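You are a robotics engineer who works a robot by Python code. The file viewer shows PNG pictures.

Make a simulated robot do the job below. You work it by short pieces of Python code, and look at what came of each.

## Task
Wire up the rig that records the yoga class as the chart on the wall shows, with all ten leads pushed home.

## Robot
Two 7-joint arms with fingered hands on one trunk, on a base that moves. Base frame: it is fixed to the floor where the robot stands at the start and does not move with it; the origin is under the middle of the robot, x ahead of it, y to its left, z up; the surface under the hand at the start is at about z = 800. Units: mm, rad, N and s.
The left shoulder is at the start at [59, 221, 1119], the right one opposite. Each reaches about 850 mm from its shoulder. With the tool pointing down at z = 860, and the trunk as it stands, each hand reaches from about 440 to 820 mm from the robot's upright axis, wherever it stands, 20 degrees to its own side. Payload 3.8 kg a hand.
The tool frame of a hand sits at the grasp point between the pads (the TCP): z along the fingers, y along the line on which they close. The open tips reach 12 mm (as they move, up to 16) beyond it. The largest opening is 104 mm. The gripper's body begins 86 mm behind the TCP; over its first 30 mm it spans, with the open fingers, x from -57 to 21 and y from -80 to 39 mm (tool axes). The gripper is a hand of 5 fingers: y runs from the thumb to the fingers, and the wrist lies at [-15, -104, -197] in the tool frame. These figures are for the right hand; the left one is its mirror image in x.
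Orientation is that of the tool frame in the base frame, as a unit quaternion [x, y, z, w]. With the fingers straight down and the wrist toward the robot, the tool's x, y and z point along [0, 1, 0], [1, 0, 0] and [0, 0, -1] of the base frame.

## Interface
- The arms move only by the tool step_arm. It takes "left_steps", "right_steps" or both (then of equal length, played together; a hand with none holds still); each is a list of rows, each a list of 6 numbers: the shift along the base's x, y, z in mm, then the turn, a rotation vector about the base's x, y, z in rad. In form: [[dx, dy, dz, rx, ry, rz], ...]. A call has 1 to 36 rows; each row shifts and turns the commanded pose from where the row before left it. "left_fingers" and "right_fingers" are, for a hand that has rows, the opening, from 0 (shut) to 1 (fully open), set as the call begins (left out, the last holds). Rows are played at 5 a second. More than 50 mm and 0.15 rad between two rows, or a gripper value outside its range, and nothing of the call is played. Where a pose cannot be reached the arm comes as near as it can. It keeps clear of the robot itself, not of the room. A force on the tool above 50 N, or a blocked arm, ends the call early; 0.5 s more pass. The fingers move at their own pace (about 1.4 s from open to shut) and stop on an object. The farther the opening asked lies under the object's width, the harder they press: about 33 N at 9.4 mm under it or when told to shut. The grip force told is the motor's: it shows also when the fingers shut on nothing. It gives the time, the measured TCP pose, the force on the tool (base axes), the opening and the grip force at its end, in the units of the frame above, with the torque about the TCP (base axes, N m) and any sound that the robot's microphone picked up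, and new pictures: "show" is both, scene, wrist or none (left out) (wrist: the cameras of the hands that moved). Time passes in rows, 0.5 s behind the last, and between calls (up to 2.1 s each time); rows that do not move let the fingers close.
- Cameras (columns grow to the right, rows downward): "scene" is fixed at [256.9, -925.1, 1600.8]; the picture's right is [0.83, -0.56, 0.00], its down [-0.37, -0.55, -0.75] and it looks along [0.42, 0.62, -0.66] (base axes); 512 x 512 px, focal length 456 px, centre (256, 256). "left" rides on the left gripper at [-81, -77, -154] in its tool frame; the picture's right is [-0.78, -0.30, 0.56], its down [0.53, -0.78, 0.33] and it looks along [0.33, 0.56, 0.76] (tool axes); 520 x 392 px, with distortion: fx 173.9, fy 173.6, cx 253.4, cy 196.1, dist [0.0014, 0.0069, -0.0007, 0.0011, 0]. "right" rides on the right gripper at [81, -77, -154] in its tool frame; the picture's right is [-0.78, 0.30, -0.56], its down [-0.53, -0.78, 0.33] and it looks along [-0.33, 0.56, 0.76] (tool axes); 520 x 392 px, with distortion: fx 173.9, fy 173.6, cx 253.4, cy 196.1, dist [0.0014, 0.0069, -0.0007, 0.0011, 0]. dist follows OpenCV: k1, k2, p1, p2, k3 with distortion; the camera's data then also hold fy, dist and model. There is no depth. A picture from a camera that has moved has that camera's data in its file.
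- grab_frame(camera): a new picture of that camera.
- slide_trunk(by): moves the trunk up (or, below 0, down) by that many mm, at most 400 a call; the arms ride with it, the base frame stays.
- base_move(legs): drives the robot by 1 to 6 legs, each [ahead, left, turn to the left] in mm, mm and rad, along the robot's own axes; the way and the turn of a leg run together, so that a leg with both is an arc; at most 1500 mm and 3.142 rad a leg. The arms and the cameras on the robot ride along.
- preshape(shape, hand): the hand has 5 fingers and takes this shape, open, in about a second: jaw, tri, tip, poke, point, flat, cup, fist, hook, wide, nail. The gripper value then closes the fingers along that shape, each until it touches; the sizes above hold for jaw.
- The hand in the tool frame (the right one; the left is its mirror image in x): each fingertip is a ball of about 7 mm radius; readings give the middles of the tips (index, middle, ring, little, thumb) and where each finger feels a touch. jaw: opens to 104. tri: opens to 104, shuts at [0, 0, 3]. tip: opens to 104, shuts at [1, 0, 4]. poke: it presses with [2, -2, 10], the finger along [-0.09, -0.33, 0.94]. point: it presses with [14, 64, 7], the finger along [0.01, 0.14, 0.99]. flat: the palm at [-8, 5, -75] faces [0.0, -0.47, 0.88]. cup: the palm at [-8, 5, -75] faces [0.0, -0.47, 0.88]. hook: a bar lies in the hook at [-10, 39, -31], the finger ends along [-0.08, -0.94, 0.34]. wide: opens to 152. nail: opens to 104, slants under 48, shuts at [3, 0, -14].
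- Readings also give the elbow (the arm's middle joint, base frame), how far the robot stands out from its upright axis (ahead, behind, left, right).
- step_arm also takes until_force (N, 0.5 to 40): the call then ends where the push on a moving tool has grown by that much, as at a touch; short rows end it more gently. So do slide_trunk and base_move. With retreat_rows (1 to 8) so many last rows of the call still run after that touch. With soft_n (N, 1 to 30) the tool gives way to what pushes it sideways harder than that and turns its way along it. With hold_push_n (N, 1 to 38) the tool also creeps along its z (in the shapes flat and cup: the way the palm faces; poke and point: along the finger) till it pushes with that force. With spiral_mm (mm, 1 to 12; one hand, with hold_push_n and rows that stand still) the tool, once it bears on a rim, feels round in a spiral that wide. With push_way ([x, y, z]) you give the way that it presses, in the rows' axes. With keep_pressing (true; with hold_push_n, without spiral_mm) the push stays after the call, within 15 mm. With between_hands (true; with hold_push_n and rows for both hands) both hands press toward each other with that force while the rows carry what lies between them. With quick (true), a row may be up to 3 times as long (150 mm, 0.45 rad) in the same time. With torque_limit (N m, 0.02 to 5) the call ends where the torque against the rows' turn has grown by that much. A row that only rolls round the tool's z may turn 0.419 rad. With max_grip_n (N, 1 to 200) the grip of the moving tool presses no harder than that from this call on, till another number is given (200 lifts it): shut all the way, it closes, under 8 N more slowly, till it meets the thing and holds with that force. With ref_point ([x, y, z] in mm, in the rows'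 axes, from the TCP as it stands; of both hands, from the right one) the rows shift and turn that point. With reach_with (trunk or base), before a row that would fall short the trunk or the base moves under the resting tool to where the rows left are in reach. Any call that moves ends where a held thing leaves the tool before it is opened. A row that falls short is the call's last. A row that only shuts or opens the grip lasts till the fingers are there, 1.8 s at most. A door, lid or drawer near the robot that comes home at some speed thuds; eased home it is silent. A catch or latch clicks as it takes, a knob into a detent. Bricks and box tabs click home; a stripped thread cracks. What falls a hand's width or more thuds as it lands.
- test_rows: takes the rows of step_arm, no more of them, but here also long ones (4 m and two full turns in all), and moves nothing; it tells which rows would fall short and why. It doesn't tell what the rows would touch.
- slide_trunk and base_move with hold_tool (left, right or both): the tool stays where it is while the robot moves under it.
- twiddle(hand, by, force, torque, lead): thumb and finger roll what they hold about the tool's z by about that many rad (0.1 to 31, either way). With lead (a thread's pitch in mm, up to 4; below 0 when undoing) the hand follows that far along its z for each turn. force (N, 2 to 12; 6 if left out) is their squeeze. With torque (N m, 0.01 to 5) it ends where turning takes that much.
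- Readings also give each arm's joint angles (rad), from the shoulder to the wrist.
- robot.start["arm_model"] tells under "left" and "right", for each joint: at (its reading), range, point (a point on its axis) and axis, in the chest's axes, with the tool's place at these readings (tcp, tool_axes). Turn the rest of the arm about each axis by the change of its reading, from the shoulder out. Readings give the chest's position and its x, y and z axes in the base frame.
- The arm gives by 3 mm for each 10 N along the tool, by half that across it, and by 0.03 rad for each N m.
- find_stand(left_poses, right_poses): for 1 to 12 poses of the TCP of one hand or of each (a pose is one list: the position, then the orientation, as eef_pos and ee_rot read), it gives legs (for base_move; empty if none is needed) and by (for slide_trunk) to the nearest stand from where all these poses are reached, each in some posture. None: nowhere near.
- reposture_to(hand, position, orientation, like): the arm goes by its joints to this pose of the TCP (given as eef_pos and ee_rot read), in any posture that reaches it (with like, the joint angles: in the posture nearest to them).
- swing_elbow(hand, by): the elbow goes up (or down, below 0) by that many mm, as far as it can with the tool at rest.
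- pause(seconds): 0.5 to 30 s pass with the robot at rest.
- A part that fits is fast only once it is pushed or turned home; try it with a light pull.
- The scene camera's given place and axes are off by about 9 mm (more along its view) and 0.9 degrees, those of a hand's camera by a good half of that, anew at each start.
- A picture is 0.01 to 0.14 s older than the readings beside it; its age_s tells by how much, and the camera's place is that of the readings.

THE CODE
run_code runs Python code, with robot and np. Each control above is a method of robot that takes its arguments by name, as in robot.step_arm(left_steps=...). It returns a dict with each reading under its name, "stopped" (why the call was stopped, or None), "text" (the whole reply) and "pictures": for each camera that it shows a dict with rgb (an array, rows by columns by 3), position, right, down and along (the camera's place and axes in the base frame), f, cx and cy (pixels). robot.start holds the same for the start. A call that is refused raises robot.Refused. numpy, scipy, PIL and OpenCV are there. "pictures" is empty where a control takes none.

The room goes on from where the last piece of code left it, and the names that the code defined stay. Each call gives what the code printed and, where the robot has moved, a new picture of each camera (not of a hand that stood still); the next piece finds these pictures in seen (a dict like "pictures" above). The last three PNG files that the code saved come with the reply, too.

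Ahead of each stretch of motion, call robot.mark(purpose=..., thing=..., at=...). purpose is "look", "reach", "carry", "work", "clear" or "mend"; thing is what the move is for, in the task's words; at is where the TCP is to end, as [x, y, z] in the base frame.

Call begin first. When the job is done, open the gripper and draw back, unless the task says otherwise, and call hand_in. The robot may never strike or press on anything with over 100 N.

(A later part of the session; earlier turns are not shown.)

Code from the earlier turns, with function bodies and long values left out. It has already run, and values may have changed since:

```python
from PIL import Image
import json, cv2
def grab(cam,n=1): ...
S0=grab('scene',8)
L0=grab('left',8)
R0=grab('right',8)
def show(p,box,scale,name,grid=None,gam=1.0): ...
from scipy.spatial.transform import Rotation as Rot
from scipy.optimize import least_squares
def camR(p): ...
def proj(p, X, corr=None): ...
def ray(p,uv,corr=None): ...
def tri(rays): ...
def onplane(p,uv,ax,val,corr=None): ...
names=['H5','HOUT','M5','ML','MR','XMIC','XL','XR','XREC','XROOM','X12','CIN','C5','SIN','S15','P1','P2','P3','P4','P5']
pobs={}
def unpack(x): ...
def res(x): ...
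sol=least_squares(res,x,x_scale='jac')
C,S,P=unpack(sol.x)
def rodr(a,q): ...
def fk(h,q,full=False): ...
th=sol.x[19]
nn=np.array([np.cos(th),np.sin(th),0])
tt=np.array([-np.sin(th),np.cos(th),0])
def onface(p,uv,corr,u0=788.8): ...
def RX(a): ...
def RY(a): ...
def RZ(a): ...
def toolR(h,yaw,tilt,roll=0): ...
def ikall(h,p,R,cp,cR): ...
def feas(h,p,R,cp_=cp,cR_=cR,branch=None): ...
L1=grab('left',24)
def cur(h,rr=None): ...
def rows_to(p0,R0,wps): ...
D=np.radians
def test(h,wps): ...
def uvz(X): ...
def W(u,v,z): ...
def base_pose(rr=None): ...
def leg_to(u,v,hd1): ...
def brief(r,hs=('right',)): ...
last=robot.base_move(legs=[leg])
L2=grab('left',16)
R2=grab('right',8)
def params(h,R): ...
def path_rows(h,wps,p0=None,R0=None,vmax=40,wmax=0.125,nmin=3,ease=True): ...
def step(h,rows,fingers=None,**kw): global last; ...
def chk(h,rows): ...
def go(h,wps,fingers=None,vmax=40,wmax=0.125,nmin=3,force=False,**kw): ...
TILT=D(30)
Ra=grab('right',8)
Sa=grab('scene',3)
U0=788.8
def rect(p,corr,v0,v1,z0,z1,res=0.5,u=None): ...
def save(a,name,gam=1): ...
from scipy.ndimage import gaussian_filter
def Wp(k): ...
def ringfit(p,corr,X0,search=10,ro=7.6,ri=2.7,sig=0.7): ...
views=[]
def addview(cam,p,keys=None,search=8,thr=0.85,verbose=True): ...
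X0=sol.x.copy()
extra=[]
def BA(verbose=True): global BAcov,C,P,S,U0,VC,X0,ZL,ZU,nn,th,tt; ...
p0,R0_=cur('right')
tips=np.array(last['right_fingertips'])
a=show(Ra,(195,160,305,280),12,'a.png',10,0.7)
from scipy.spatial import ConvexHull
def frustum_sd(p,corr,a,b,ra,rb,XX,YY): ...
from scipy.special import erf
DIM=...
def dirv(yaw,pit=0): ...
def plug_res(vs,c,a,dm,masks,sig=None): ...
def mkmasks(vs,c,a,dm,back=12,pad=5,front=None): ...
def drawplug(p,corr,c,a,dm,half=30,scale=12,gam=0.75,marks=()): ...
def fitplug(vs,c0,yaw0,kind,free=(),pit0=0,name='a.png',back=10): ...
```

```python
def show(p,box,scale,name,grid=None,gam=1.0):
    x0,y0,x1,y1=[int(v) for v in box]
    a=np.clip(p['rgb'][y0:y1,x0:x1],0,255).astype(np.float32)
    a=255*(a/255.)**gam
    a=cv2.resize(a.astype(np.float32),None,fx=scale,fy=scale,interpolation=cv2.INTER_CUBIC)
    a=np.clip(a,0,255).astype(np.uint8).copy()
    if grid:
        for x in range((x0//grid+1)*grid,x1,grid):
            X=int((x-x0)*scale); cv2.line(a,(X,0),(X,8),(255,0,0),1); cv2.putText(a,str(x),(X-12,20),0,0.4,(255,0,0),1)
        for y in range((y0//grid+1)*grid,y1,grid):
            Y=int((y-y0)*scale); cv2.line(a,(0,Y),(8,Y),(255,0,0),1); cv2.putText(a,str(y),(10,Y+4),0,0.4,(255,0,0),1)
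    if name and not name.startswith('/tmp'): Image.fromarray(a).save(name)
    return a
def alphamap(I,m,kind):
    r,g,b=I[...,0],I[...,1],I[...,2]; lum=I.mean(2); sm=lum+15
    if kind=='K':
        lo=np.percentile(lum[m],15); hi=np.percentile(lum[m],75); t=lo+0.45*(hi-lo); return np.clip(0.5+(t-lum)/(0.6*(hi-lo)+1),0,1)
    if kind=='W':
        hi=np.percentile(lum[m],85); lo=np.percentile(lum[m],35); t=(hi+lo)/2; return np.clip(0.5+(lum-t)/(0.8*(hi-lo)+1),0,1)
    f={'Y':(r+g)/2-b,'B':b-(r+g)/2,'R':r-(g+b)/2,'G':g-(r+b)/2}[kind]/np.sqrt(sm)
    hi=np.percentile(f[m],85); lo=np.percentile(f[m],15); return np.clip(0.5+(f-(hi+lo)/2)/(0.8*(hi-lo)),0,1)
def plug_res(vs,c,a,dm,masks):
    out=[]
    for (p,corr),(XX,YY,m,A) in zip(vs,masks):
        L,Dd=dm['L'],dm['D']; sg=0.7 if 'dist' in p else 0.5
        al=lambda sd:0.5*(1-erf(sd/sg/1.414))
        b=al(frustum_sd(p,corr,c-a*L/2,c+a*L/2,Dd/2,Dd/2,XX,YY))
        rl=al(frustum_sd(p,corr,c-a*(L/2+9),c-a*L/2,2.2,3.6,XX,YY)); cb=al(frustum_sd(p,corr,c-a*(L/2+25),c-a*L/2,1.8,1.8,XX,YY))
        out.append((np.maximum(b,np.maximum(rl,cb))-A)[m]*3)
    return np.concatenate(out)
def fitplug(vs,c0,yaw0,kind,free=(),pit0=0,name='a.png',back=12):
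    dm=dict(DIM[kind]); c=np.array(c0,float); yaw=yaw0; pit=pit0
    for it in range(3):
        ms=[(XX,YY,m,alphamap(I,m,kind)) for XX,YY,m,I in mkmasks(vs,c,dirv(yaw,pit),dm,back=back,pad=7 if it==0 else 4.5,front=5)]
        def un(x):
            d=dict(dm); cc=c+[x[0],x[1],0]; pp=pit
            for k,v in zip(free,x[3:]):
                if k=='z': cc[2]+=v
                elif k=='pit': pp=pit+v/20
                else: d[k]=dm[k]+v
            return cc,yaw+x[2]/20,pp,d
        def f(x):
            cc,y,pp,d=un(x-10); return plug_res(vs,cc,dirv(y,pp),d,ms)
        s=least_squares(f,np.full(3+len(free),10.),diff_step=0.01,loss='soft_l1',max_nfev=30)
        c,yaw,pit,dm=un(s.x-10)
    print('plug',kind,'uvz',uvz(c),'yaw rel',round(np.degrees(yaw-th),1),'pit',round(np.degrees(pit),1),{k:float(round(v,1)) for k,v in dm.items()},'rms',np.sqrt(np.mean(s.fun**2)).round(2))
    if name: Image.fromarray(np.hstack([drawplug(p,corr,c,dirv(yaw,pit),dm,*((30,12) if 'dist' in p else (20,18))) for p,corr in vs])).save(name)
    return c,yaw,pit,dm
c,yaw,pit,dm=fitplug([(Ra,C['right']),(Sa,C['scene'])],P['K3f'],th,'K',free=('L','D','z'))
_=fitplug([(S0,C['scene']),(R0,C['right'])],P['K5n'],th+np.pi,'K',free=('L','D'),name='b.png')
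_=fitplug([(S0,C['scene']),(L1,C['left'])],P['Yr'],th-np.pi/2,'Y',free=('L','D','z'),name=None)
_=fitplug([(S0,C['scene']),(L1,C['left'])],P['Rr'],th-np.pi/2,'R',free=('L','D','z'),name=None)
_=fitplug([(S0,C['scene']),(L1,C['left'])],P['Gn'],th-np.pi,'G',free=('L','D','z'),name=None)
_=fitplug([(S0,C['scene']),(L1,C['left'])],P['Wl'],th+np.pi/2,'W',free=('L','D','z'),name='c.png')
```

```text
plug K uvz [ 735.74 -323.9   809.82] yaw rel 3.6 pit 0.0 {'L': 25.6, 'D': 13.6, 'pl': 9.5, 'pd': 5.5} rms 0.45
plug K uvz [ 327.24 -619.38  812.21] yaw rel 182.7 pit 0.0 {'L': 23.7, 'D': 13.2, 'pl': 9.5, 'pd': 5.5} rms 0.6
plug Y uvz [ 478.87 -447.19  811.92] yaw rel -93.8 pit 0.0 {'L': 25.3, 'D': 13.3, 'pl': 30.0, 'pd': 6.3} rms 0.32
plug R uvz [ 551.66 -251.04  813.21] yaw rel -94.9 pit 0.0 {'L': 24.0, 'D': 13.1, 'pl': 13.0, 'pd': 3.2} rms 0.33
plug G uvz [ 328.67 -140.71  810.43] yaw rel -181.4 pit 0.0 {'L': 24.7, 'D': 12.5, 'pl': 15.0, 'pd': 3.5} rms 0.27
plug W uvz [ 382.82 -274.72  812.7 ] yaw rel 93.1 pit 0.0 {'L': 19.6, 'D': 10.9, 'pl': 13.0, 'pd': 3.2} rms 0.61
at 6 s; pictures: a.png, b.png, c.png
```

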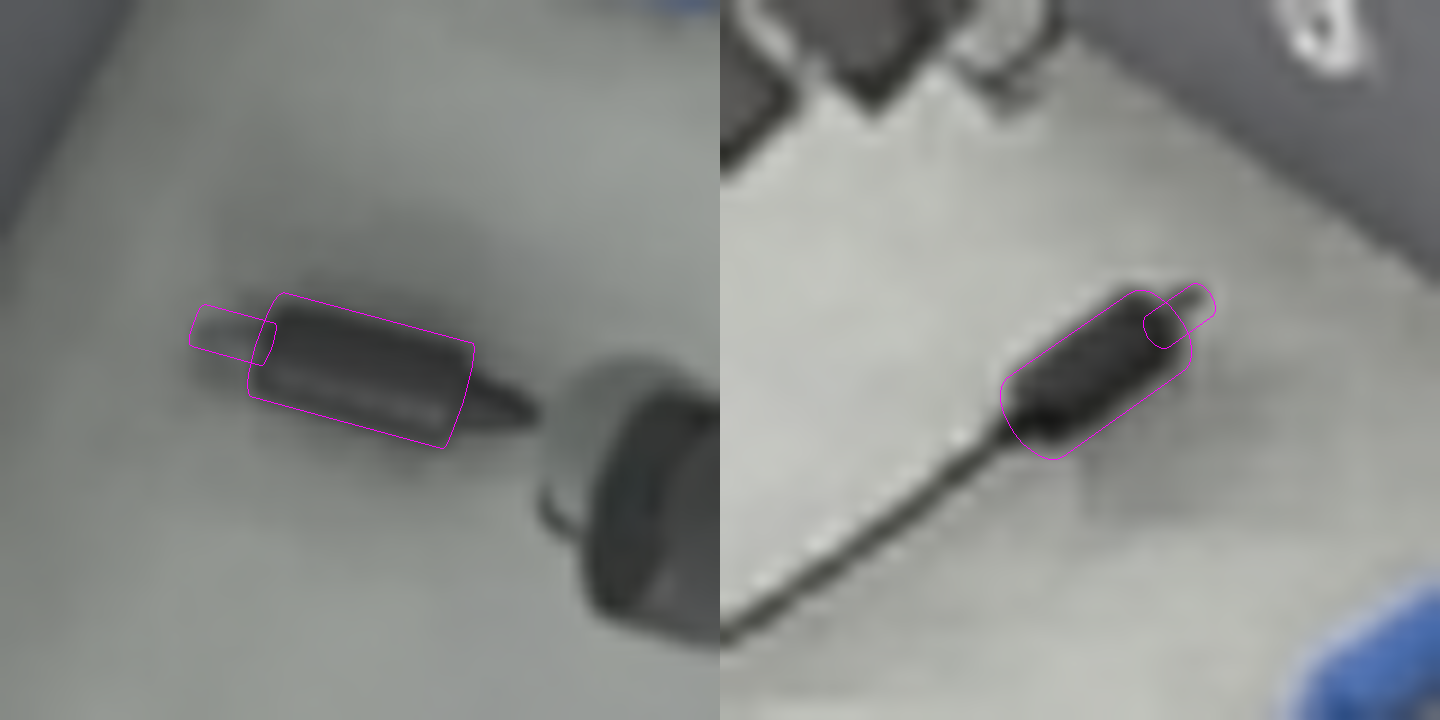

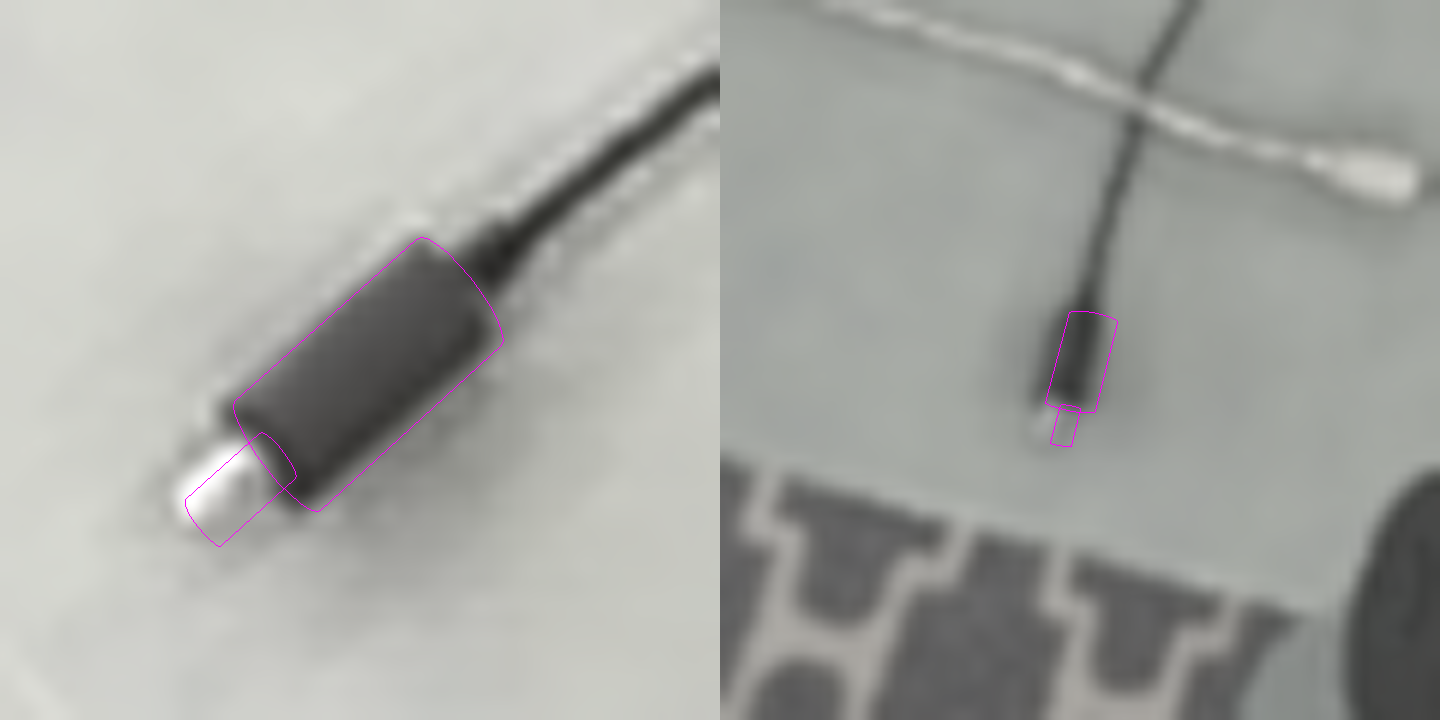

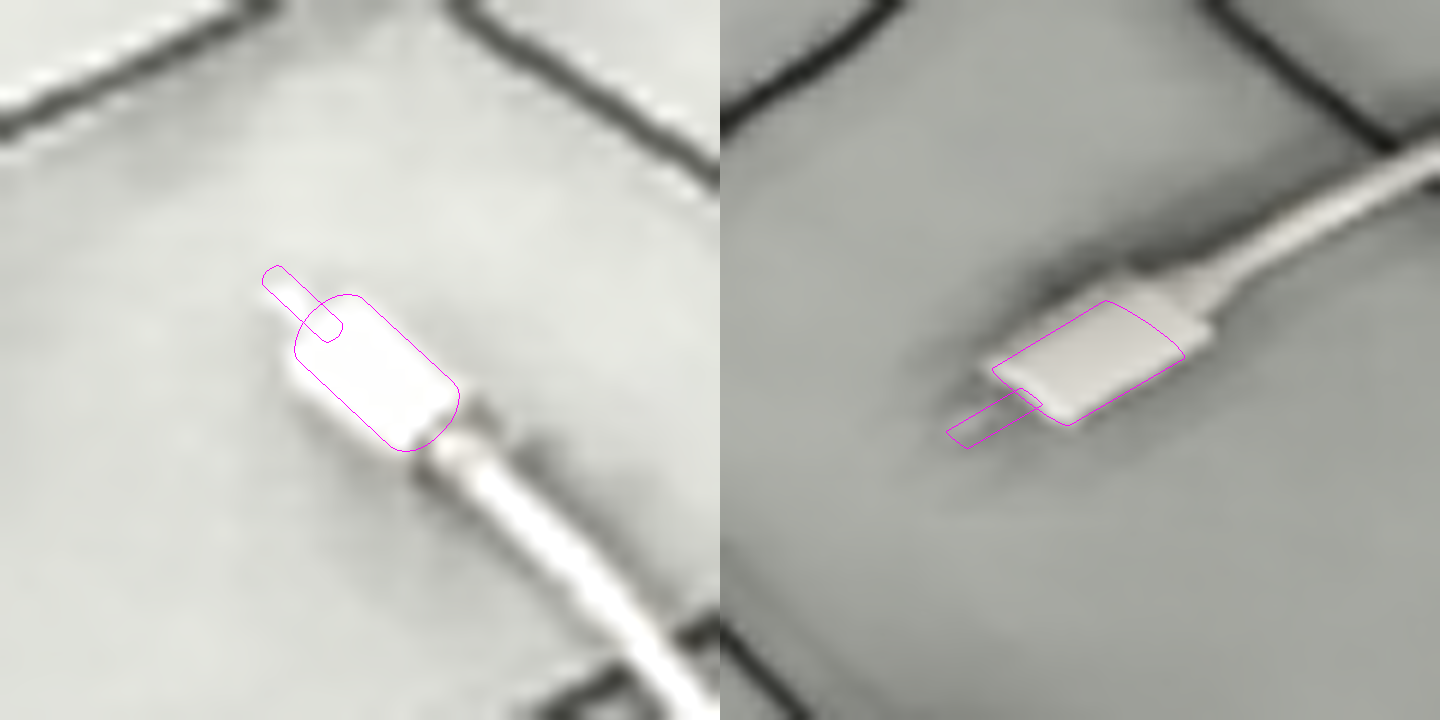

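```python
for k in DIM: DIM[k].update(L=24.5,D=13)
G={'right':np.array([0.4,0,3.7]),'left':np.array([-0.4,0,3.7])}
def tcp_for(h,g,R): return np.array(g,float)-R@G[h]
h='right'
Rk=toolR(h,th+D(2),TILT)
g=c-dirv(yaw)*1.0; g[2]=828
robot.mark(purpose='reach',thing='black lead',at=[float(v) for v in tcp_for(h,g,Rk)-[0,0,15]])
go(h,[(tcp_for(h,g,Rk),Rk)],fingers=0.29,vmax=25)
print(tcp_for(h,g,Rk), Rot.from_matrix(cur(h)[1]@Rk.T).as_rotvec()*1000)
Rb=grab('right',8); Sb=grab('scene',3)
addview('right',Rb,search=5); BA()
c,yaw,pit,dm=fitplug([(Rb,C['right']),(Ra,C['right']),(Sa,C['scene'])],c,yaw,'K',free=('L','D','z'),name='b.png')
save(rect(Rb,C['right'],-170,-600,930,810,0.3),'a.png',0.7)
```

```text
6 every row is in reach
t 8.0 stopped None
right [ 769.9 -217.5  832.3] uvz [ 731.78 -323.34  832.3 ] F [-0.9, 0.4, -0.7] T [0.02, 0.02, 0.04] gap 31.9 grip 0.0 q [-1.112, 2.525, 0.682, 1.351, 1.075, -1.072, 2.735] elbow [402.8, -272.3, 1164.1]
  > right joints allow a turn about the tool's z of: [0.175, -1.745]
[ 770.76 -218.08  831.  ] [-3.04 -4.6  -0.39]
M5 [-0.3  0.7] 0.95 | ML [0.1 0.9] 0.98 | MR [0.4 1.1] 0.98 | XMIC [0.9 1.4] 0.94 | XL [1.4 1.7] 0.98 | XR [1.8 1.8] 0.99 | XREC [2.5 2.1] 0.98 | XROOM [3.2 2.3] 0.91 | X12 [3.7 2.4] 0.97 | CIN [3.9 2.3] 0.94 | C5 [5.2 3.3] 0.93 | SIN [4.8 3. ] 0.87 | S15 [2.8 2.3] 0.75 | P1 [-0.7  0.8] 0.92 | P2 [0.1 1.6] 0.93 | P3 [2.  2.8] 0.92 | P4 [2.9 3.1] 0.93 | P5 [3.9 4. ] 0.9 | 
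 right 17
cost 42.4535293244456 438
{'scene': array([  6.1,   7.3,   3.4, -12.3,  -5.7,   8.6]), 'left': array([ -0.4,   2.7, -12.6,   8.1,   1.4,   1.9]), 'right': array([ 1.7,  2.2,  1.7, -3.7,  2.6,  3.4])}
U0,th,zu,zl,dl,zp [787.95   0.14 906.64 841.22  -0.04 812.85] 8.017764966601726 sd [1.96 0.   3.02 3.07 0.14 3.13 2.23]
sd cams [2.07 1.45 2.7  2.7  2.08 2.05 1.43 1.26 2.87 1.44 1.61 2.46]
{'H5': np.float64(-118.2), 'HOUT': np.float64(-165.8), 'M5': np.float64(-223.7), 'ML': np.float64(-265.5), 'MR': np.float64(-307.4), 'XMIC': np.float64(-361.3), 'XL': np.float64(-397.0), 'XR': np.float64(-433.1), 'XREC': np.float64(-468.8), 'XROOM': np.float64(-504.7), 'X12': np.float64(-540.7), 'CIN': np.float64(-596.5), 'C5': np.float64(-644.4), 'SIN': np.float64(-704.2), 'S15': np.float64(-751.9), 'P1': np.float64(-195.7), 'P2': np.float64(-315.2), 'P3': np.float64(-434.8), 'P4': np.float64(-554.5), 'P5': np.float64(-674.2)}
left [-0.06  0.09 -0.25  0.32  0.89  0.01]
left [-0.17 -0.01  0.11 -0.33 -1.07 -0.43]
right [ 0.17  0.09  0.05 -0.21  1.12 -1.2 ]
right [-0.12 -0.06  0.25 -0.27 -0.58  0.2 ]
right [-0.29  0.01 -0.35  2.86  0.06  0.29]
right [ 0.29  0.01  0.06 -2.46 -0.32  0.96]
plug K uvz [ 735.94 -324.35  811.43] yaw rel 3.8 pit 0.0 {'L': 25.2, 'D': 13.0, 'pl': 9.5, 'pd': 5.5} rms 0.95
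at 8 s; pictures: scene, right, a.png
```

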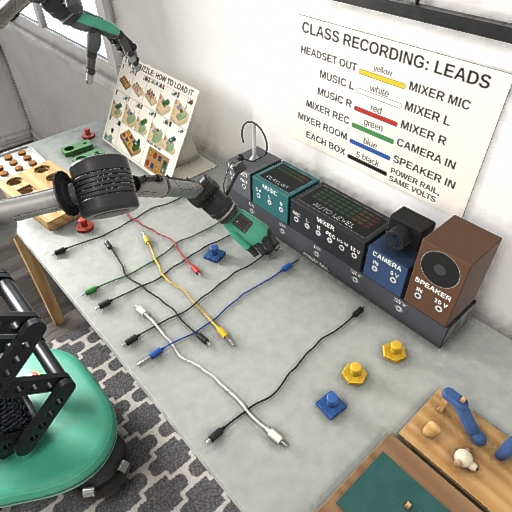

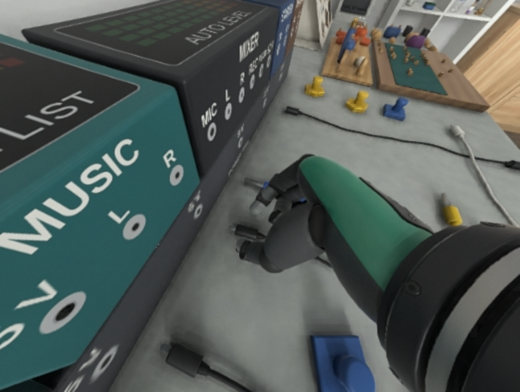

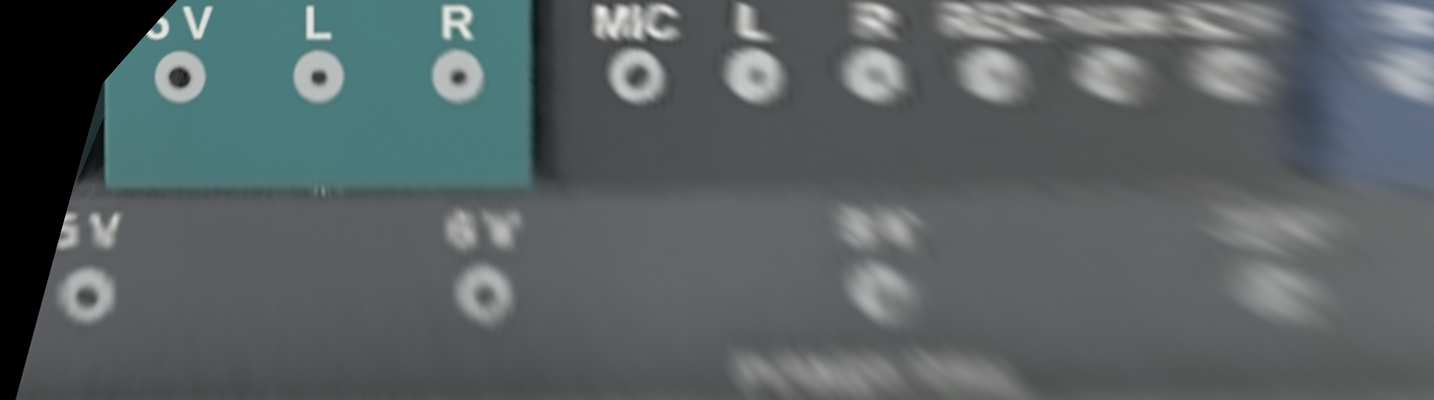

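```python
p0,R0_=cur(h)
g=c-dirv(yaw)*1.0; d=tcp_for(h,g,R0_)-p0; print(d)
rows=[[d[0]/2,d[1]/2,-2.5,0,0,0]]*2+[[0,0,-1.2,0,0,0]]*16
robot.mark(purpose='reach',thing='black lead',at=[float(p0[0]+d[0]),float(p0[1]+d[1]),817.])
step(h,rows,until_force=2.5); print(last['text'])
Rc=grab('right',6)
show(Rc,(200,180,300,270),12,'a.png',10,0.7);
```

```text
[  0.93  -1.61 -17.87]
t 11.8 stopped stopped in row 16 (right hand): the force on the tool changed by as much as was asked; the commanded pose now lies on the row's line, as far along as the tool got
right [ 771.6 -219.2  817.2] uvz [ 733.48 -324.68  817.2 ] F [-0.2, 0.3, 1.3] T [-0.01, -0.02, 0.01] gap 32.2 grip 0.0 q [-1.15, 2.539, 0.681, 1.318, 1.063, -1.049, 2.749] elbow [403.9, -271.8, 1159.6]
  > right joints allow a turn about the tool's z of: [0.0, -1.745]
  > stopped in row 16 (right hand): the force on the tool changed by as much as was asked; the commanded pose now lies on the row's line, as far along as the tool got
time: 11.8
left_eef_pos: [570.0, 117.1, 1207.2]
left_ee_rot: [0.655, 0.756, 0.0, 0.0]
left_force: [0.7, 0.7, -0.3]
left_torque: [0.0, -0.01, 0.0]
left_finger_gap: 103.7
left_finger_force: 0.1
left_shape: jaw
left_fingertips: [[-6.2, 58.3, 3.5], [10.5, 58.4, 4.5], [28.2, 59.7, -0.6], [43.4, 56.9, -18.8], [0.0, -58.8, 1.6]]
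left_joint angles: [2.145, 0.269, -1.23, 1.422, -1.852, 1.799, -2.059]
left_elbow: [323.9, 373.0, 1241.4]
right_eef_pos: [771.6, -219.2, 817.2]
right_ee_rot: [0.962, 0.084, 0.26, -0.021]
right_force: [-0.2, 0.3, 1.3]
right_torque: [-0.01, -0.02, 0.01]
right_finger_gap: 32.2
right_finger_force: 0.0
right_shape: tip
right_fingertips: [[-0.3, 22.0, 3.3], [-9.4, -4.0, -47.6], [-24.9, -7.0, -56.5], [-37.1, -8.9, -61.7], [-0.4, -23.3, 2.7]]
right_joint angles: [-1.15, 2.539, 0.681, 1.318, 1.063, -1.049, 2.749]
right_elbow: [403.9, -271.8, 1159.6]
right joints allow a turn about the tool's z of: [0.0, -1.745]
trunk travel left (down, up): [-200.0, 257.0]
robot x, y, heading: [44.4, 59.5, 0.144]
stands out: [692.0, 362.0, 345.0, 449.0]
chest position: [66.4, 57.2, 1132.2]
chest axes: [[0.975, 0.1398, -0.1727], [-0.1419, 0.9899, 0.0001], [0.171, 0.0244, 0.985]]
stopped in row 16 (right hand): the force on the tool changed by as much as was asked; the commanded pose now lies on the row's line, as far along as the tool got
at 12 s; pictures: scene, right, left, a.png
```

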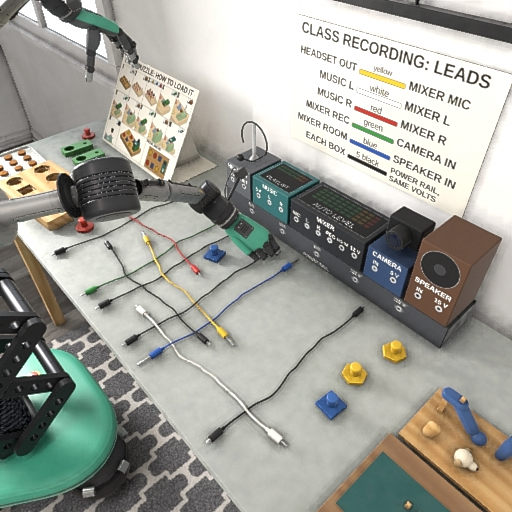

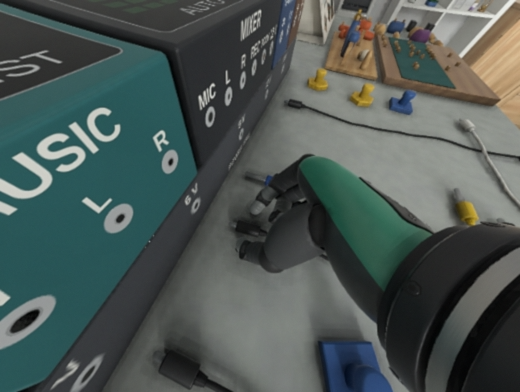

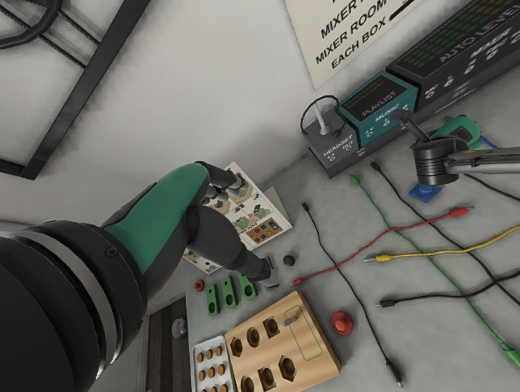

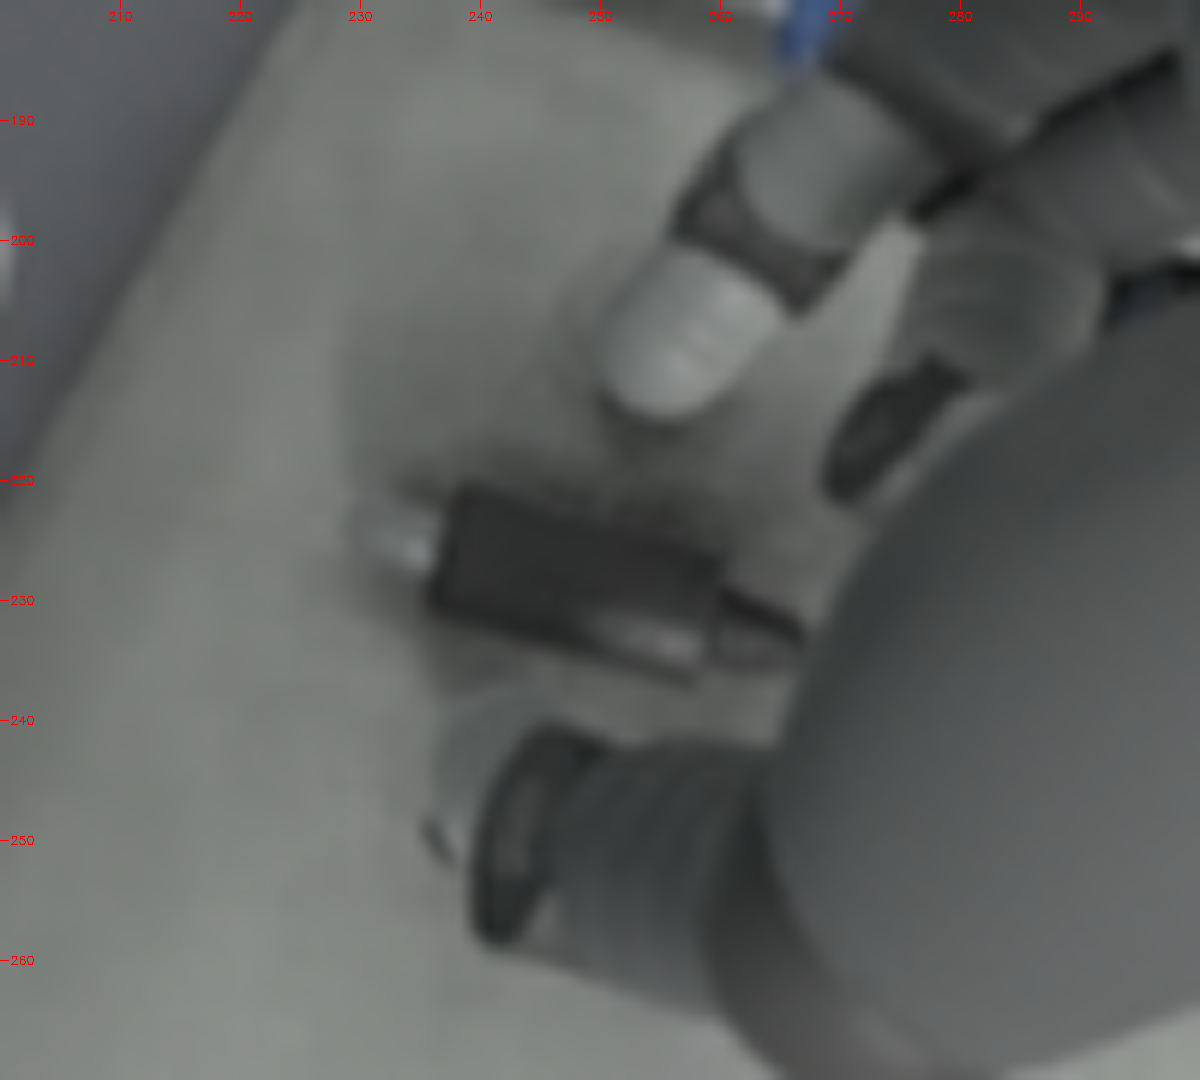

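```python
c,yaw,pit,dm=fitplug([(Rc,C['right'])],np.r_[c[:2],812.5],yaw,'K',free=('L','D'),name=None,back=3)
p0,R0_=cur(h); print('plug in tool',R0_.T@(c-p0))
robot.mark(purpose='reach',thing='black lead',at=[float(v) for v in p0])
step(h,[[0,0,0,0,0,0]]*4,fingers=0.0); print([l for l in last['text'].split('\n') if l.startswith('right')])
Rd=grab('right',6)
show(Rd,(200,180,300,270),12,'a.png',10,0.7);
```

```text
plug K uvz [ 737.62 -324.41  812.5 ] yaw rel 14.7 pit 0.0 {'L': 21.9, 'D': 14.5, 'pl': 9.5, 'pd': 5.5} rms 0.65
plug in tool [ 1.21 -0.14  6.15]
t 14.1 stopped None
right [ 770.8 -219.   819.3] uvz [ 732.72 -324.37  819.3 ] F [-0.1, -0.9, 2.9] T [0.02, -0.02, -0.02] gap 4.7 grip 31.9 q [-1.148, 2.538, 0.682, 1.319, 1.063, -1.051, 2.749] elbow [402.5, -269.2, 1159.1]
  > right joints allow a turn about the tool's z of: [0.0, -1.745]
['right_eef_pos: [770.8, -219.0, 819.3]', 'right_ee_rot: [0.961, 0.085, 0.261, -0.021]', 'right_force: [-0.1, -0.9, 2.9]', 'right_mean force: [0.27, -0.3, 1.03]', 'right_torque: [0.02, -0.02, -0.02]', 'right_finger_gap: 4.7', 'right_finger_force: 31.9', 'right_shape: tip', 'right_fingertips: [[2.1, 3.4, 1.1], [-8.6, -2.8, -54.3], [-25.0, -7.2, -61.3], [-36.3, -7.2, -67.9], [1.6, -5.6, 1.3]]', 'right_touch: [[-2.0, 2.8, 8.2], -, -, -, [-2.7, -5.9, 7.0]]', 'right_joint angles: [-1.148, 2.538, 0.682, 1.319, 1.063, -1.051, 2.749]', 'right_elbow: [402.5, -269.2, 1159.1]', "right joints allow a turn about the tool's z of: [0.0, -1.745]"]
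at 14 s; pictures: scene, right, a.png
```

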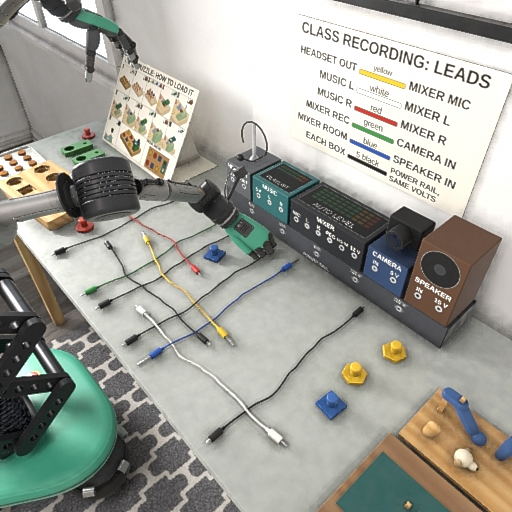

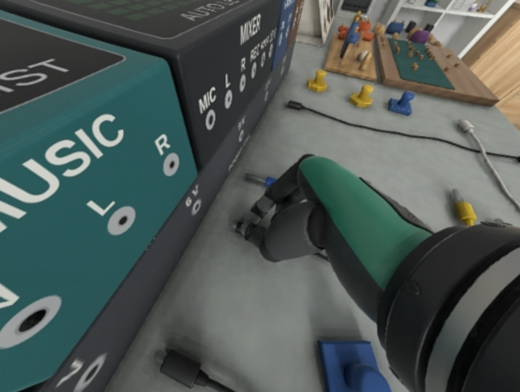

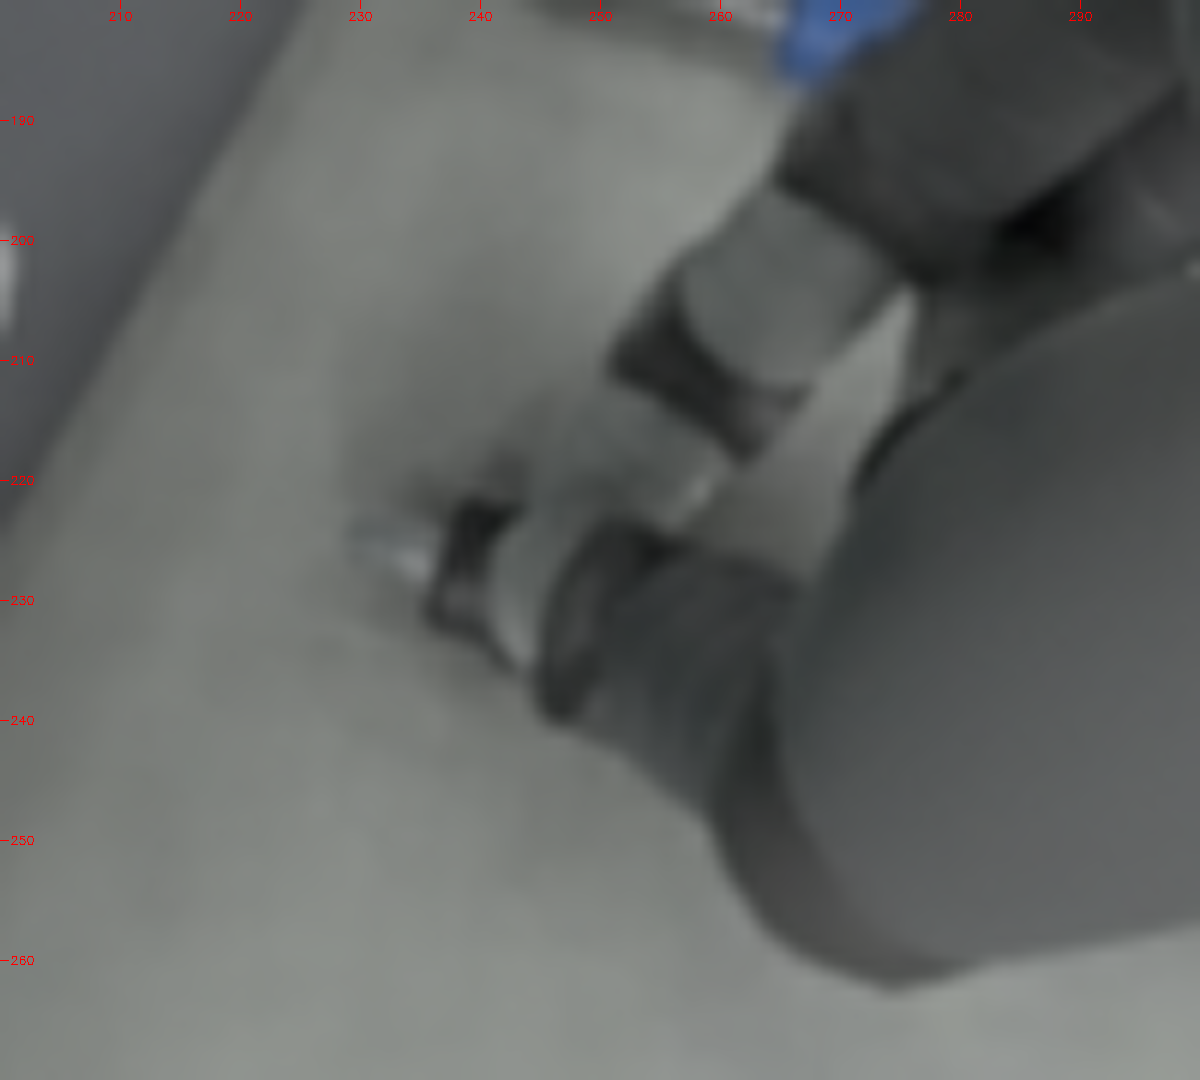

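```python
import inspect
extra[:]=[lambda Cc,Ss,Pp:(Pp['K3f'][2]-806.5)/0.7]
addview('right',Rc,search=5,verbose=False); BA()
c,yaw,pit,dm=fitplug([(Ra,C['right']),(Sa,C['scene'])],np.r_[c[:2],807],th,'K',free=('L','D','z'),name=None)
p0,R0_=cur(h)
for z in (806.5,812.5):
    a=onplane(Rc,(237.3,225.8),2,z,C['right']); b=onplane(Rc,(259.2,231.7),2,z,C['right']); print(z,uvz(a),uvz(b),np.linalg.norm(a-b),R0_.T@((a+b)/2-p0))
    a=onplane(Ra,(211.5,238.6),2,z,C['right']); b=onplane(Ra,(227.6,242.4),2,z,C['right']); print(z,uvz(a),uvz(b),np.linalg.norm(a-b))
chk(h,[[0,0,-10,0,0,0]])
Q,mar,El,sl=ikall(h,p0-[0,0,8],R0_,np.array(last['chest position']),np.array(last['chest axes']).T)
for q,m,e in zip(Q,mar,El):
    if m>-0.05 and q[5]<0: print(q,round(m,2),e)
```

```text
right 15
cost 54.35637255271021 475
{'scene': array([  7.2,  11.5,   5.4, -12.3,  -5. ,   8.8]), 'left': array([ 2.2,  2.8, -8.3,  7.9,  1.7,  2.4]), 'right': array([-0. ,  3.9,  6.6, -3.8,  2.5,  4.1])}
U0,th,zu,zl,dl,zp [789.91   0.14 900.88 835.26   0.01 806.77] 7.988323944135316 sd [1.7  0.   0.94 0.94 0.12 0.7  2.22]
sd cams [1.61 1.43 1.42 2.67 2.06 2.03 1.08 0.81 1.25 1.15 1.55 2.43]
{'H5': np.float64(-118.5), 'HOUT': np.float64(-166.2), 'M5': np.float64(-224.2), 'ML': np.float64(-266.1), 'MR': np.float64(-308.1), 'XMIC': np.float64(-362.1), 'XL': np.float64(-397.8), 'XR': np.float64(-434.0), 'XREC': np.float64(-469.7), 'XROOM': np.float64(-505.8), 'X12': np.float64(-541.7), 'CIN': np.float64(-597.7), 'C5': np.float64(-645.6), 'SIN': np.float64(-705.6), 'S15': np.float64(-753.5), 'P1': np.float64(-196.1), 'P2': np.float64(-315.9), 'P3': np.float64(-435.7), 'P4': np.float64(-555.7), 'P5': np.float64(-675.4)}
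left [-0.14 -0.03  0.12 -0.31 -1.11 -0.42]
right [ 0.17  0.07 -0.05  0.07  1.16 -1.34]
right [-0.1  -0.1   0.16  0.07 -0.51  0.12]
right [-0.32  0.07 -0.09  2.79  0.13  0.15]
right [ 0.22  0.13  0.46 -2.5  -0.29  0.84]
right [ 0.02 -0.08 -0.41 -0.59 -0.21  0.49]
plug K uvz [ 737.65 -324.35  804.15] yaw rel 3.6 pit 0.0 {'L': 25.7, 'D': 13.7, 'pl': 9.5, 'pd': 5.5} rms 0.46
806.5 [ 749.67 -322.99  806.5 ] [ 725.11 -325.21  806.5 ] 24.663552105310984 [-2.59  0.21 13.32]
806.5 [ 751.08 -322.55  806.5 ] [ 725.57 -325.01  806.5 ] 25.62745988856876
812.5 [ 748.76 -320.47  812.5 ] [ 725.03 -322.61  812.5 ] 23.824827163438638 [ 0.1  -2.33  7.93]
812.5 [ 749.57 -320.79  812.5 ] [ 724.64 -323.19  812.5 ] 25.04597338649187
1 every row is in reach
[ 2.03  0.53 -2.58  1.31  1.13 -0.98  2.8 ] -0.02 [ 408.47 -253.21 1169.33]
[ 1.99  0.58 -2.5   1.31  1.08 -1.03  2.77] 0.07 [ 406.06 -263.73 1159.83]
[ 1.95  0.62 -2.41  1.31  1.02 -1.07  2.74] 0.16 [ 403.37 -273.36 1149.49]
[ 1.9   0.66 -2.31  1.31  0.96 -1.11  2.71] 0.26 [ 400.41 -282.03 1138.39]
[ 1.85  0.7  -2.21  1.31  0.91 -1.15  2.68] 0.32 [ 397.21 -289.65 1126.63]
[ 1.78  0.73 -2.1   1.31  0.85 -1.19  2.64] 0.36 [ 393.79 -296.19 1114.28]
[ 1.72  0.75 -1.99  1.31  0.79 -1.23  2.61] 0.4 [ 390.17 -301.59 1101.45]
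[ 1.64  0.77 -1.87  1.31  0.73 -1.26  2.57] 0.43 [ 386.39 -305.81 1088.23]
[ 1.57  0.79 -1.75  1.31  0.67 -1.29  2.53] 0.47 [ 382.48 -308.81 1074.72]
[ 1.49  0.79 -1.63  1.31  0.61 -1.32  2.49] 0.52 [ 378.46 -310.58 1061.02]
[ 1.41  0.79 -1.5   1.31  0.55 -1.35  2.44] 0.56 [ 374.36 -311.1  1047.25]
[ 1.33  0.79 -1.38  1.31  0.49 -1.38  2.4 ] 0.6 [ 370.22 -310.36 1033.49]
[ 1.25  0.77 -1.26  1.31  0.42 -1.4   2.35] 0.61 [ 366.07 -308.38 1019.87]
[ 1.18  0.75 -1.14  1.31  0.36 -1.42  2.31] 0.59 [ 361.93 -305.16 1006.47]
[ 1.11  0.73 -1.03  1.31  0.3  -1.43  2.26] 0.57 [ 357.85 -300.73  993.41]
[ 1.05  0.69 -0.92  1.31  0.23 -1.45  2.21] 0.56 [ 353.84 -295.13  980.78]
[ 1.    0.66 -0.82  1.31  0.17 -1.46  2.16] 0.55 [ 349.95 -288.4   968.69]
[ 0.95  0.62 -0.73  1.31  0.1  -1.46  2.11] 0.54 [ 346.2  -280.58  957.21]
[ 0.91  0.57 -0.63  1.31  0.03 -1.47  2.06] 0.54 [ 342.62 -271.74  946.44]
[ 0.87  0.53 -0.55  1.31 -0.03 -1.47  2.01] 0.54 [ 339.23 -261.95  936.47]
[ 0.84  0.48 -0.47  1.31 -0.1  -1.46  1.96] 0.54 [ 336.07 -251.28  927.35]
[ 0.81  0.43 -0.39  1.31 -0.16 -1.46  1.91] 0.55 [ 333.16 -239.82  919.18]
[ 0.79  0.38 -0.31  1.31 -0.23 -1.45  1.86] 0.56 [ 330.51 -227.64  912.  ]
[ 0.77  0.32 -0.24  1.31 -0.29 -1.43  1.81] 0.57 [ 328.15 -214.84  905.88]
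[ 0.76  0.27 -0.17  1.31 -0.36 -1.42  1.76] 0.59 [ 326.1  -201.52  900.85]
[ 0.75  0.21 -0.1   1.31 -0.42 -1.4   1.71] 0.61 [ 324.38 -187.78  896.97]
[ 0.75  0.15 -0.03  1.31 -0.49 -1.38  1.67] 0.56 [ 322.99 -173.72  894.25]
[ 0.75  0.1   0.03  1.31 -0.55 -1.35  1.62] 0.5 [ 321.94 -159.46  892.71]
[ 0.75  0.04  0.1   1.31 -0.61 -1.32  1.58] 0.44 [ 321.25 -145.1   892.38]
[ 0.76 -0.01  0.17  1.31 -0.67 -1.29  1.54] 0.39 [ 320.92 -130.74  893.25]
[ 0.77 -0.07  0.23  1.31 -0.73 -1.26  1.5 ] 0.33 [ 320.95 -116.51  895.32]
[ 0.79 -0.12  0.3   1.31 -0.79 -1.23  1.46] 0.28 [ 321.35 -102.5   898.56]
[ 0.81 -0.17  0.37  1.31 -0.85 -1.19  1.42] 0.23 [322.1  -88.83 902.96]
[ 0.83 -0.23  0.44  1.31 -0.9  -1.15  1.39] 0.18 [323.21 -75.59 908.48]
[ 0.86 -0.28  0.52  1.31 -0.96 -1.11  1.36] 0.13 [324.66 -62.89 915.08]
[ 0.89 -0.32  0.59  1.31 -1.02 -1.07  1.32] 0.08 [326.44 -50.83 922.71]
[ 0.92 -0.37  0.67  1.31 -1.08 -1.03  1.3 ] 0.03 [328.55 -39.5  931.31]
[ 0.96 -0.41  0.75  1.31 -1.13 -0.98  1.27] -0.01 [330.95 -28.97 940.82]
[ 1.01 -0.45  0.84  1.31 -1.19 -0.93  1.24] -0.05 [333.65 -19.35 951.16]
[ 1.9  -0.45  2.31  1.31 -2.74 -0.25  1.73] -0.04 [ 390.82  -12.13 1143.43]
[ 2.02 -0.32  2.56  1.31  2.74 -0.25  2.33] 0.01 [ 400.95  -41.42 1173.29]
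[-1.11  2.61  0.56  1.31  1.13 -0.98  2.8 ] -0.04 [ 408.47 -253.21 1169.33]
[-1.15  2.56  0.64  1.31  1.08 -1.03  2.77] 0.0 [ 406.06 -263.73 1159.83]
[-1.19  2.52  0.74  1.31  1.02 -1.07  2.74] -0.04 [ 403.37 -273.36 1149.49]
at 14 s; pictures: scene
```

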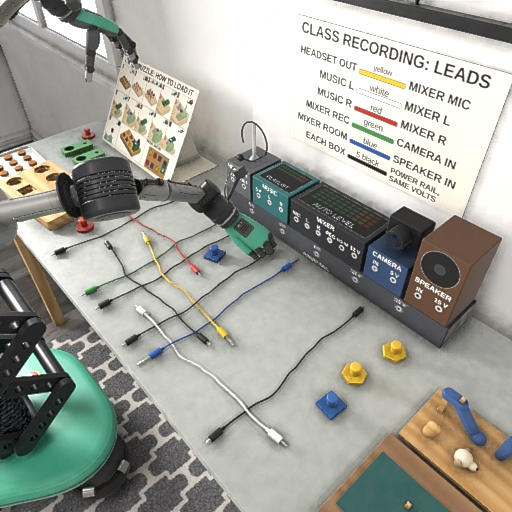

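```python
ZP=806.5
cK=(onplane(Rc,(237.3,225.8),2,ZP,C['right'])+onplane(Rc,(259.2,231.7),2,ZP,C['right']))/2
robot.mark(purpose='mend',thing='black lead',at=[float(v) for v in W(545,-470,1000)])
p0,R0_=cur(h)
rows=[[0]*6]+path_rows(h,[(p0-nn*12+[0,0,35],R0_),(W(545,-470,1000),R0_)])
if chk(h,rows): step(h,rows,fingers=0.29)
ch=lambda:(np.array(last['chest position']),np.array(last['chest axes']).T)
pt=W(630,-380,970)
Q,mar,El,sl=ikall(h,pt,Rk,*ch())
for q,m,e in zip(Q,mar,El):
    if m>0.25 and q[5]<0: print(q,round(m,2),e)
```

```text
11 every row is in reach
t 18.3 stopped None
right [ 605.  -390.4  991.6] uvz [ 544.87 -470.69  991.6 ] F [0.0, -0.7, 0.5] T [0.0, -0.03, -0.01] gap 30.2 grip 0.0 q [-0.141, 1.358, 0.518, 2.053, 0.695, -1.587, 1.984] elbow [184.7, -438.6, 1066.4]
  > right joints allow a turn about the tool's z of: [1.92, -4.363]
[ 2.26  1.22 -2.14  1.88  0.9  -1.47  2.41] 0.42 [ 287.89 -403.25 1166.32]
[ 2.05  1.26 -1.9   1.88  0.84 -1.52  2.37] 0.49 [ 287.97 -406.14 1146.35]
[ 1.82  1.27 -1.63  1.88  0.79 -1.57  2.32] 0.44 [ 288.27 -407.29 1126.2 ]
[ 1.57  1.26 -1.34  1.88  0.73 -1.61  2.27] 0.4 [ 288.77 -406.69 1106.04]
[ 1.35  1.24 -1.09  1.88  0.67 -1.65  2.22] 0.35 [ 289.49 -404.36 1086.  ]
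[ 1.17  1.2  -0.88  1.88  0.61 -1.69  2.17] 0.31 [ 290.4  -400.29 1066.26]
[ 1.04  1.14 -0.71  1.88  0.54 -1.73  2.11] 0.28 [ 291.5  -394.53 1046.95]
[ 0.76  0.08  0.26  1.88 -0.55 -1.73  1.13] 0.28 [ 322.72 -160.78  892.97]
[ 0.78  0.01  0.3   1.88 -0.61 -1.69  1.08] 0.31 [ 325.04 -140.88  895.38]
[ 0.8  -0.06  0.35  1.88 -0.67 -1.65  1.02] 0.34 [ 327.29 -121.25  899.52]
[ 0.83 -0.13  0.4   1.88 -0.73 -1.61  0.97] 0.27 [ 329.46 -102.06  905.37]
[-0.37  2.29  0.26  1.88  1.18 -1.12  2.62] 0.28 [ 291.74 -351.5  1274.24]
[-0.4   2.22  0.34  1.88  1.14 -1.18  2.59] 0.35 [ 290.6  -363.92 1258.37]
[-0.45  2.15  0.42  1.88  1.09 -1.24  2.56] 0.42 [ 289.65 -374.92 1241.48]
[-0.51  2.08  0.52  1.88  1.04 -1.3   2.53] 0.48 [ 288.9  -384.42 1223.69]
[-0.6   2.02  0.65  1.88  1.   -1.36  2.49] 0.51 [ 288.35 -392.35 1205.14]
[-0.72  1.96  0.8   1.88  0.95 -1.41  2.45] 0.43 [ 288.01 -398.64 1185.97]
[-0.88  1.92  1.    1.88  0.9  -1.47  2.41] 0.27 [ 287.89 -403.25 1166.32]
at 18 s; pictures: scene, right
```

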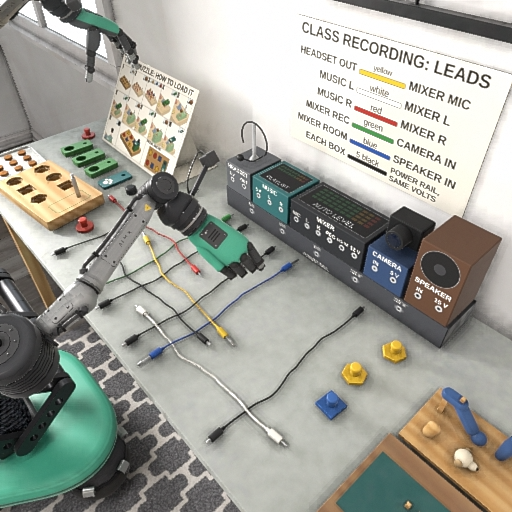

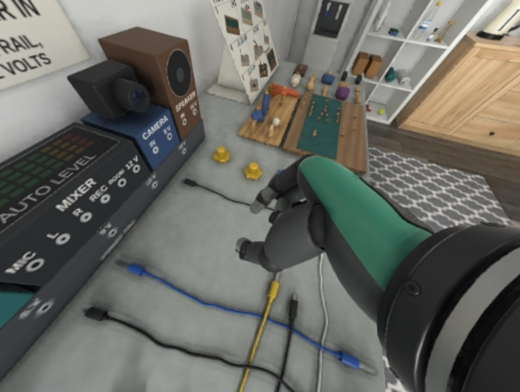

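```python
Re=grab('right',10); addview('right',Re,search=5,verbose=False); BA()
save(np.vstack([rect(Re,C['right'],-280,-790,950,810,0.33),rect(Rc,C['right'],-180,-690,900,810,0.33)]),'a.png',0.7)
t=robot.test_rows(right_steps=[[0]*6]); print(t.keys()); print(t['text'])
p0,R0_=cur(h); print(p0+np.array(last['right_fingertips'])@R0_.T)
print(last['text'])
```

```text
right 14
cost 56.68464196658067 509
{'scene': array([  7.2,  11.4,   6.1, -12.4,  -4.8,   8.8]), 'left': array([ 2.4,  2.5, -7.9,  7.9,  1.8,  2.4]), 'right': array([-0.1,  3.7,  6.9, -3.5,  2.8,  4.3])}
U0,th,zu,zl,dl,zp [790.06   0.14 900.87 835.23   0.02 806.79] 7.986524846716862 sd [1.45 0.   0.94 0.94 0.12 0.71 1.8 ]
sd cams [1.52 1.36 1.33 2.43 2.03 1.82 0.93 0.74 1.2  1.06 1.4  1.96]
{'H5': np.float64(-118.8), 'HOUT': np.float64(-166.4), 'M5': np.float64(-224.4), 'ML': np.float64(-266.3), 'MR': np.float64(-308.2), 'XMIC': np.float64(-362.1), 'XL': np.float64(-397.9), 'XR': np.float64(-434.0), 'XREC': np.float64(-469.8), 'XROOM': np.float64(-505.8), 'X12': np.float64(-541.7), 'CIN': np.float64(-597.6), 'C5': np.float64(-645.5), 'SIN': np.float64(-705.5), 'S15': np.float64(-753.3), 'P1': np.float64(-196.3), 'P2': np.float64(-316.1), 'P3': np.float64(-435.8), 'P4': np.float64(-555.8), 'P5': np.float64(-675.4)}
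right [ 0.12  0.07  0.06 -0.23  1.05 -1.51]
right [-0.12 -0.05  0.25 -0.32 -0.54 -0.04]
right [-0.43  0.16 -0.12  2.55 -0.06 -0.09]
right [ 0.14  0.2   0.4  -2.74 -0.45  0.6 ]
right [-0.05 -0.01 -0.48 -0.81 -0.38  0.28]
right [ 0.32 -0.29 -0.06  1.2   0.69  1.02]
dict_keys(['stopped', 'text', 'every row is in reach', 'right fingertips at the last pose, as now bent (base frame)', 'pictures'])
every row is in reach
right fingertips at the last pose, as now bent (base frame): [[612.0, -411.0, 988.0], [574.0, -391.0, 1028.0], [556.0, -391.0, 1027.0], [543.0, -392.0, 1027.0], [603.0, -367.0, 989.0]]
[[ 610.42 -411.3   988.33]
 [ 572.9  -391.14 1027.22]
 [ 554.81 -392.27 1026.52]
 [ 542.42 -393.51 1026.55]
 [ 602.41 -367.42  989.28]]
time: 18.3
left_eef_pos: [570.1, 116.8, 1206.7]
left_ee_rot: [0.655, 0.755, 0.0, 0.0]
left_force: [1.1, -0.3, 0.5]
left_torque: [-0.03, -0.01, 0.0]
left_finger_gap: 103.7
left_finger_force: 0.0
left_shape: jaw
left_fingertips: [[-6.2, 58.3, 3.5], [10.5, 58.4, 4.5], [28.2, 59.7, -0.6], [43.4, 56.9, -18.8], [0.0, -58.8, 1.6]]
left_joint angles: [2.143, 0.269, -1.23, 1.424, -1.852, 1.799, -2.059]
left_elbow: [323.9, 373.0, 1241.4]
right_eef_pos: [605.0, -390.4, 991.6]
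right_ee_rot: [0.962, 0.084, 0.261, -0.02]
right_force: [0.0, -0.7, 0.5]
right_torque: [0.0, -0.03, -0.01]
right_finger_gap: 30.2
right_finger_force: 0.0
right_shape: tip
right_fingertips: [[-0.2, 21.5, 3.8], [-9.4, -4.6, -46.8], [-25.3, -6.6, -55.3], [-36.0, -7.5, -61.6], [0.1, -23.1, 2.6]]
right_joint angles: [-0.141, 1.358, 0.518, 2.053, 0.695, -1.587, 1.984]
right_elbow: [184.7, -438.6, 1066.4]
right joints allow a turn about the tool's z of: [1.92, -4.363]
trunk travel left (down, up): [-200.0, 257.0]
robot x, y, heading: [44.4, 59.5, 0.144]
stands out: [603.0, 362.0, 345.0, 578.0]
chest position: [66.4, 57.0, 1132.2]
chest axes: [[0.975, 0.1397, -0.1726], [-0.1418, 0.9899, 0.0002], [0.1709, 0.0243, 0.985]]
at 18 s; pictures: scene, a.png
```

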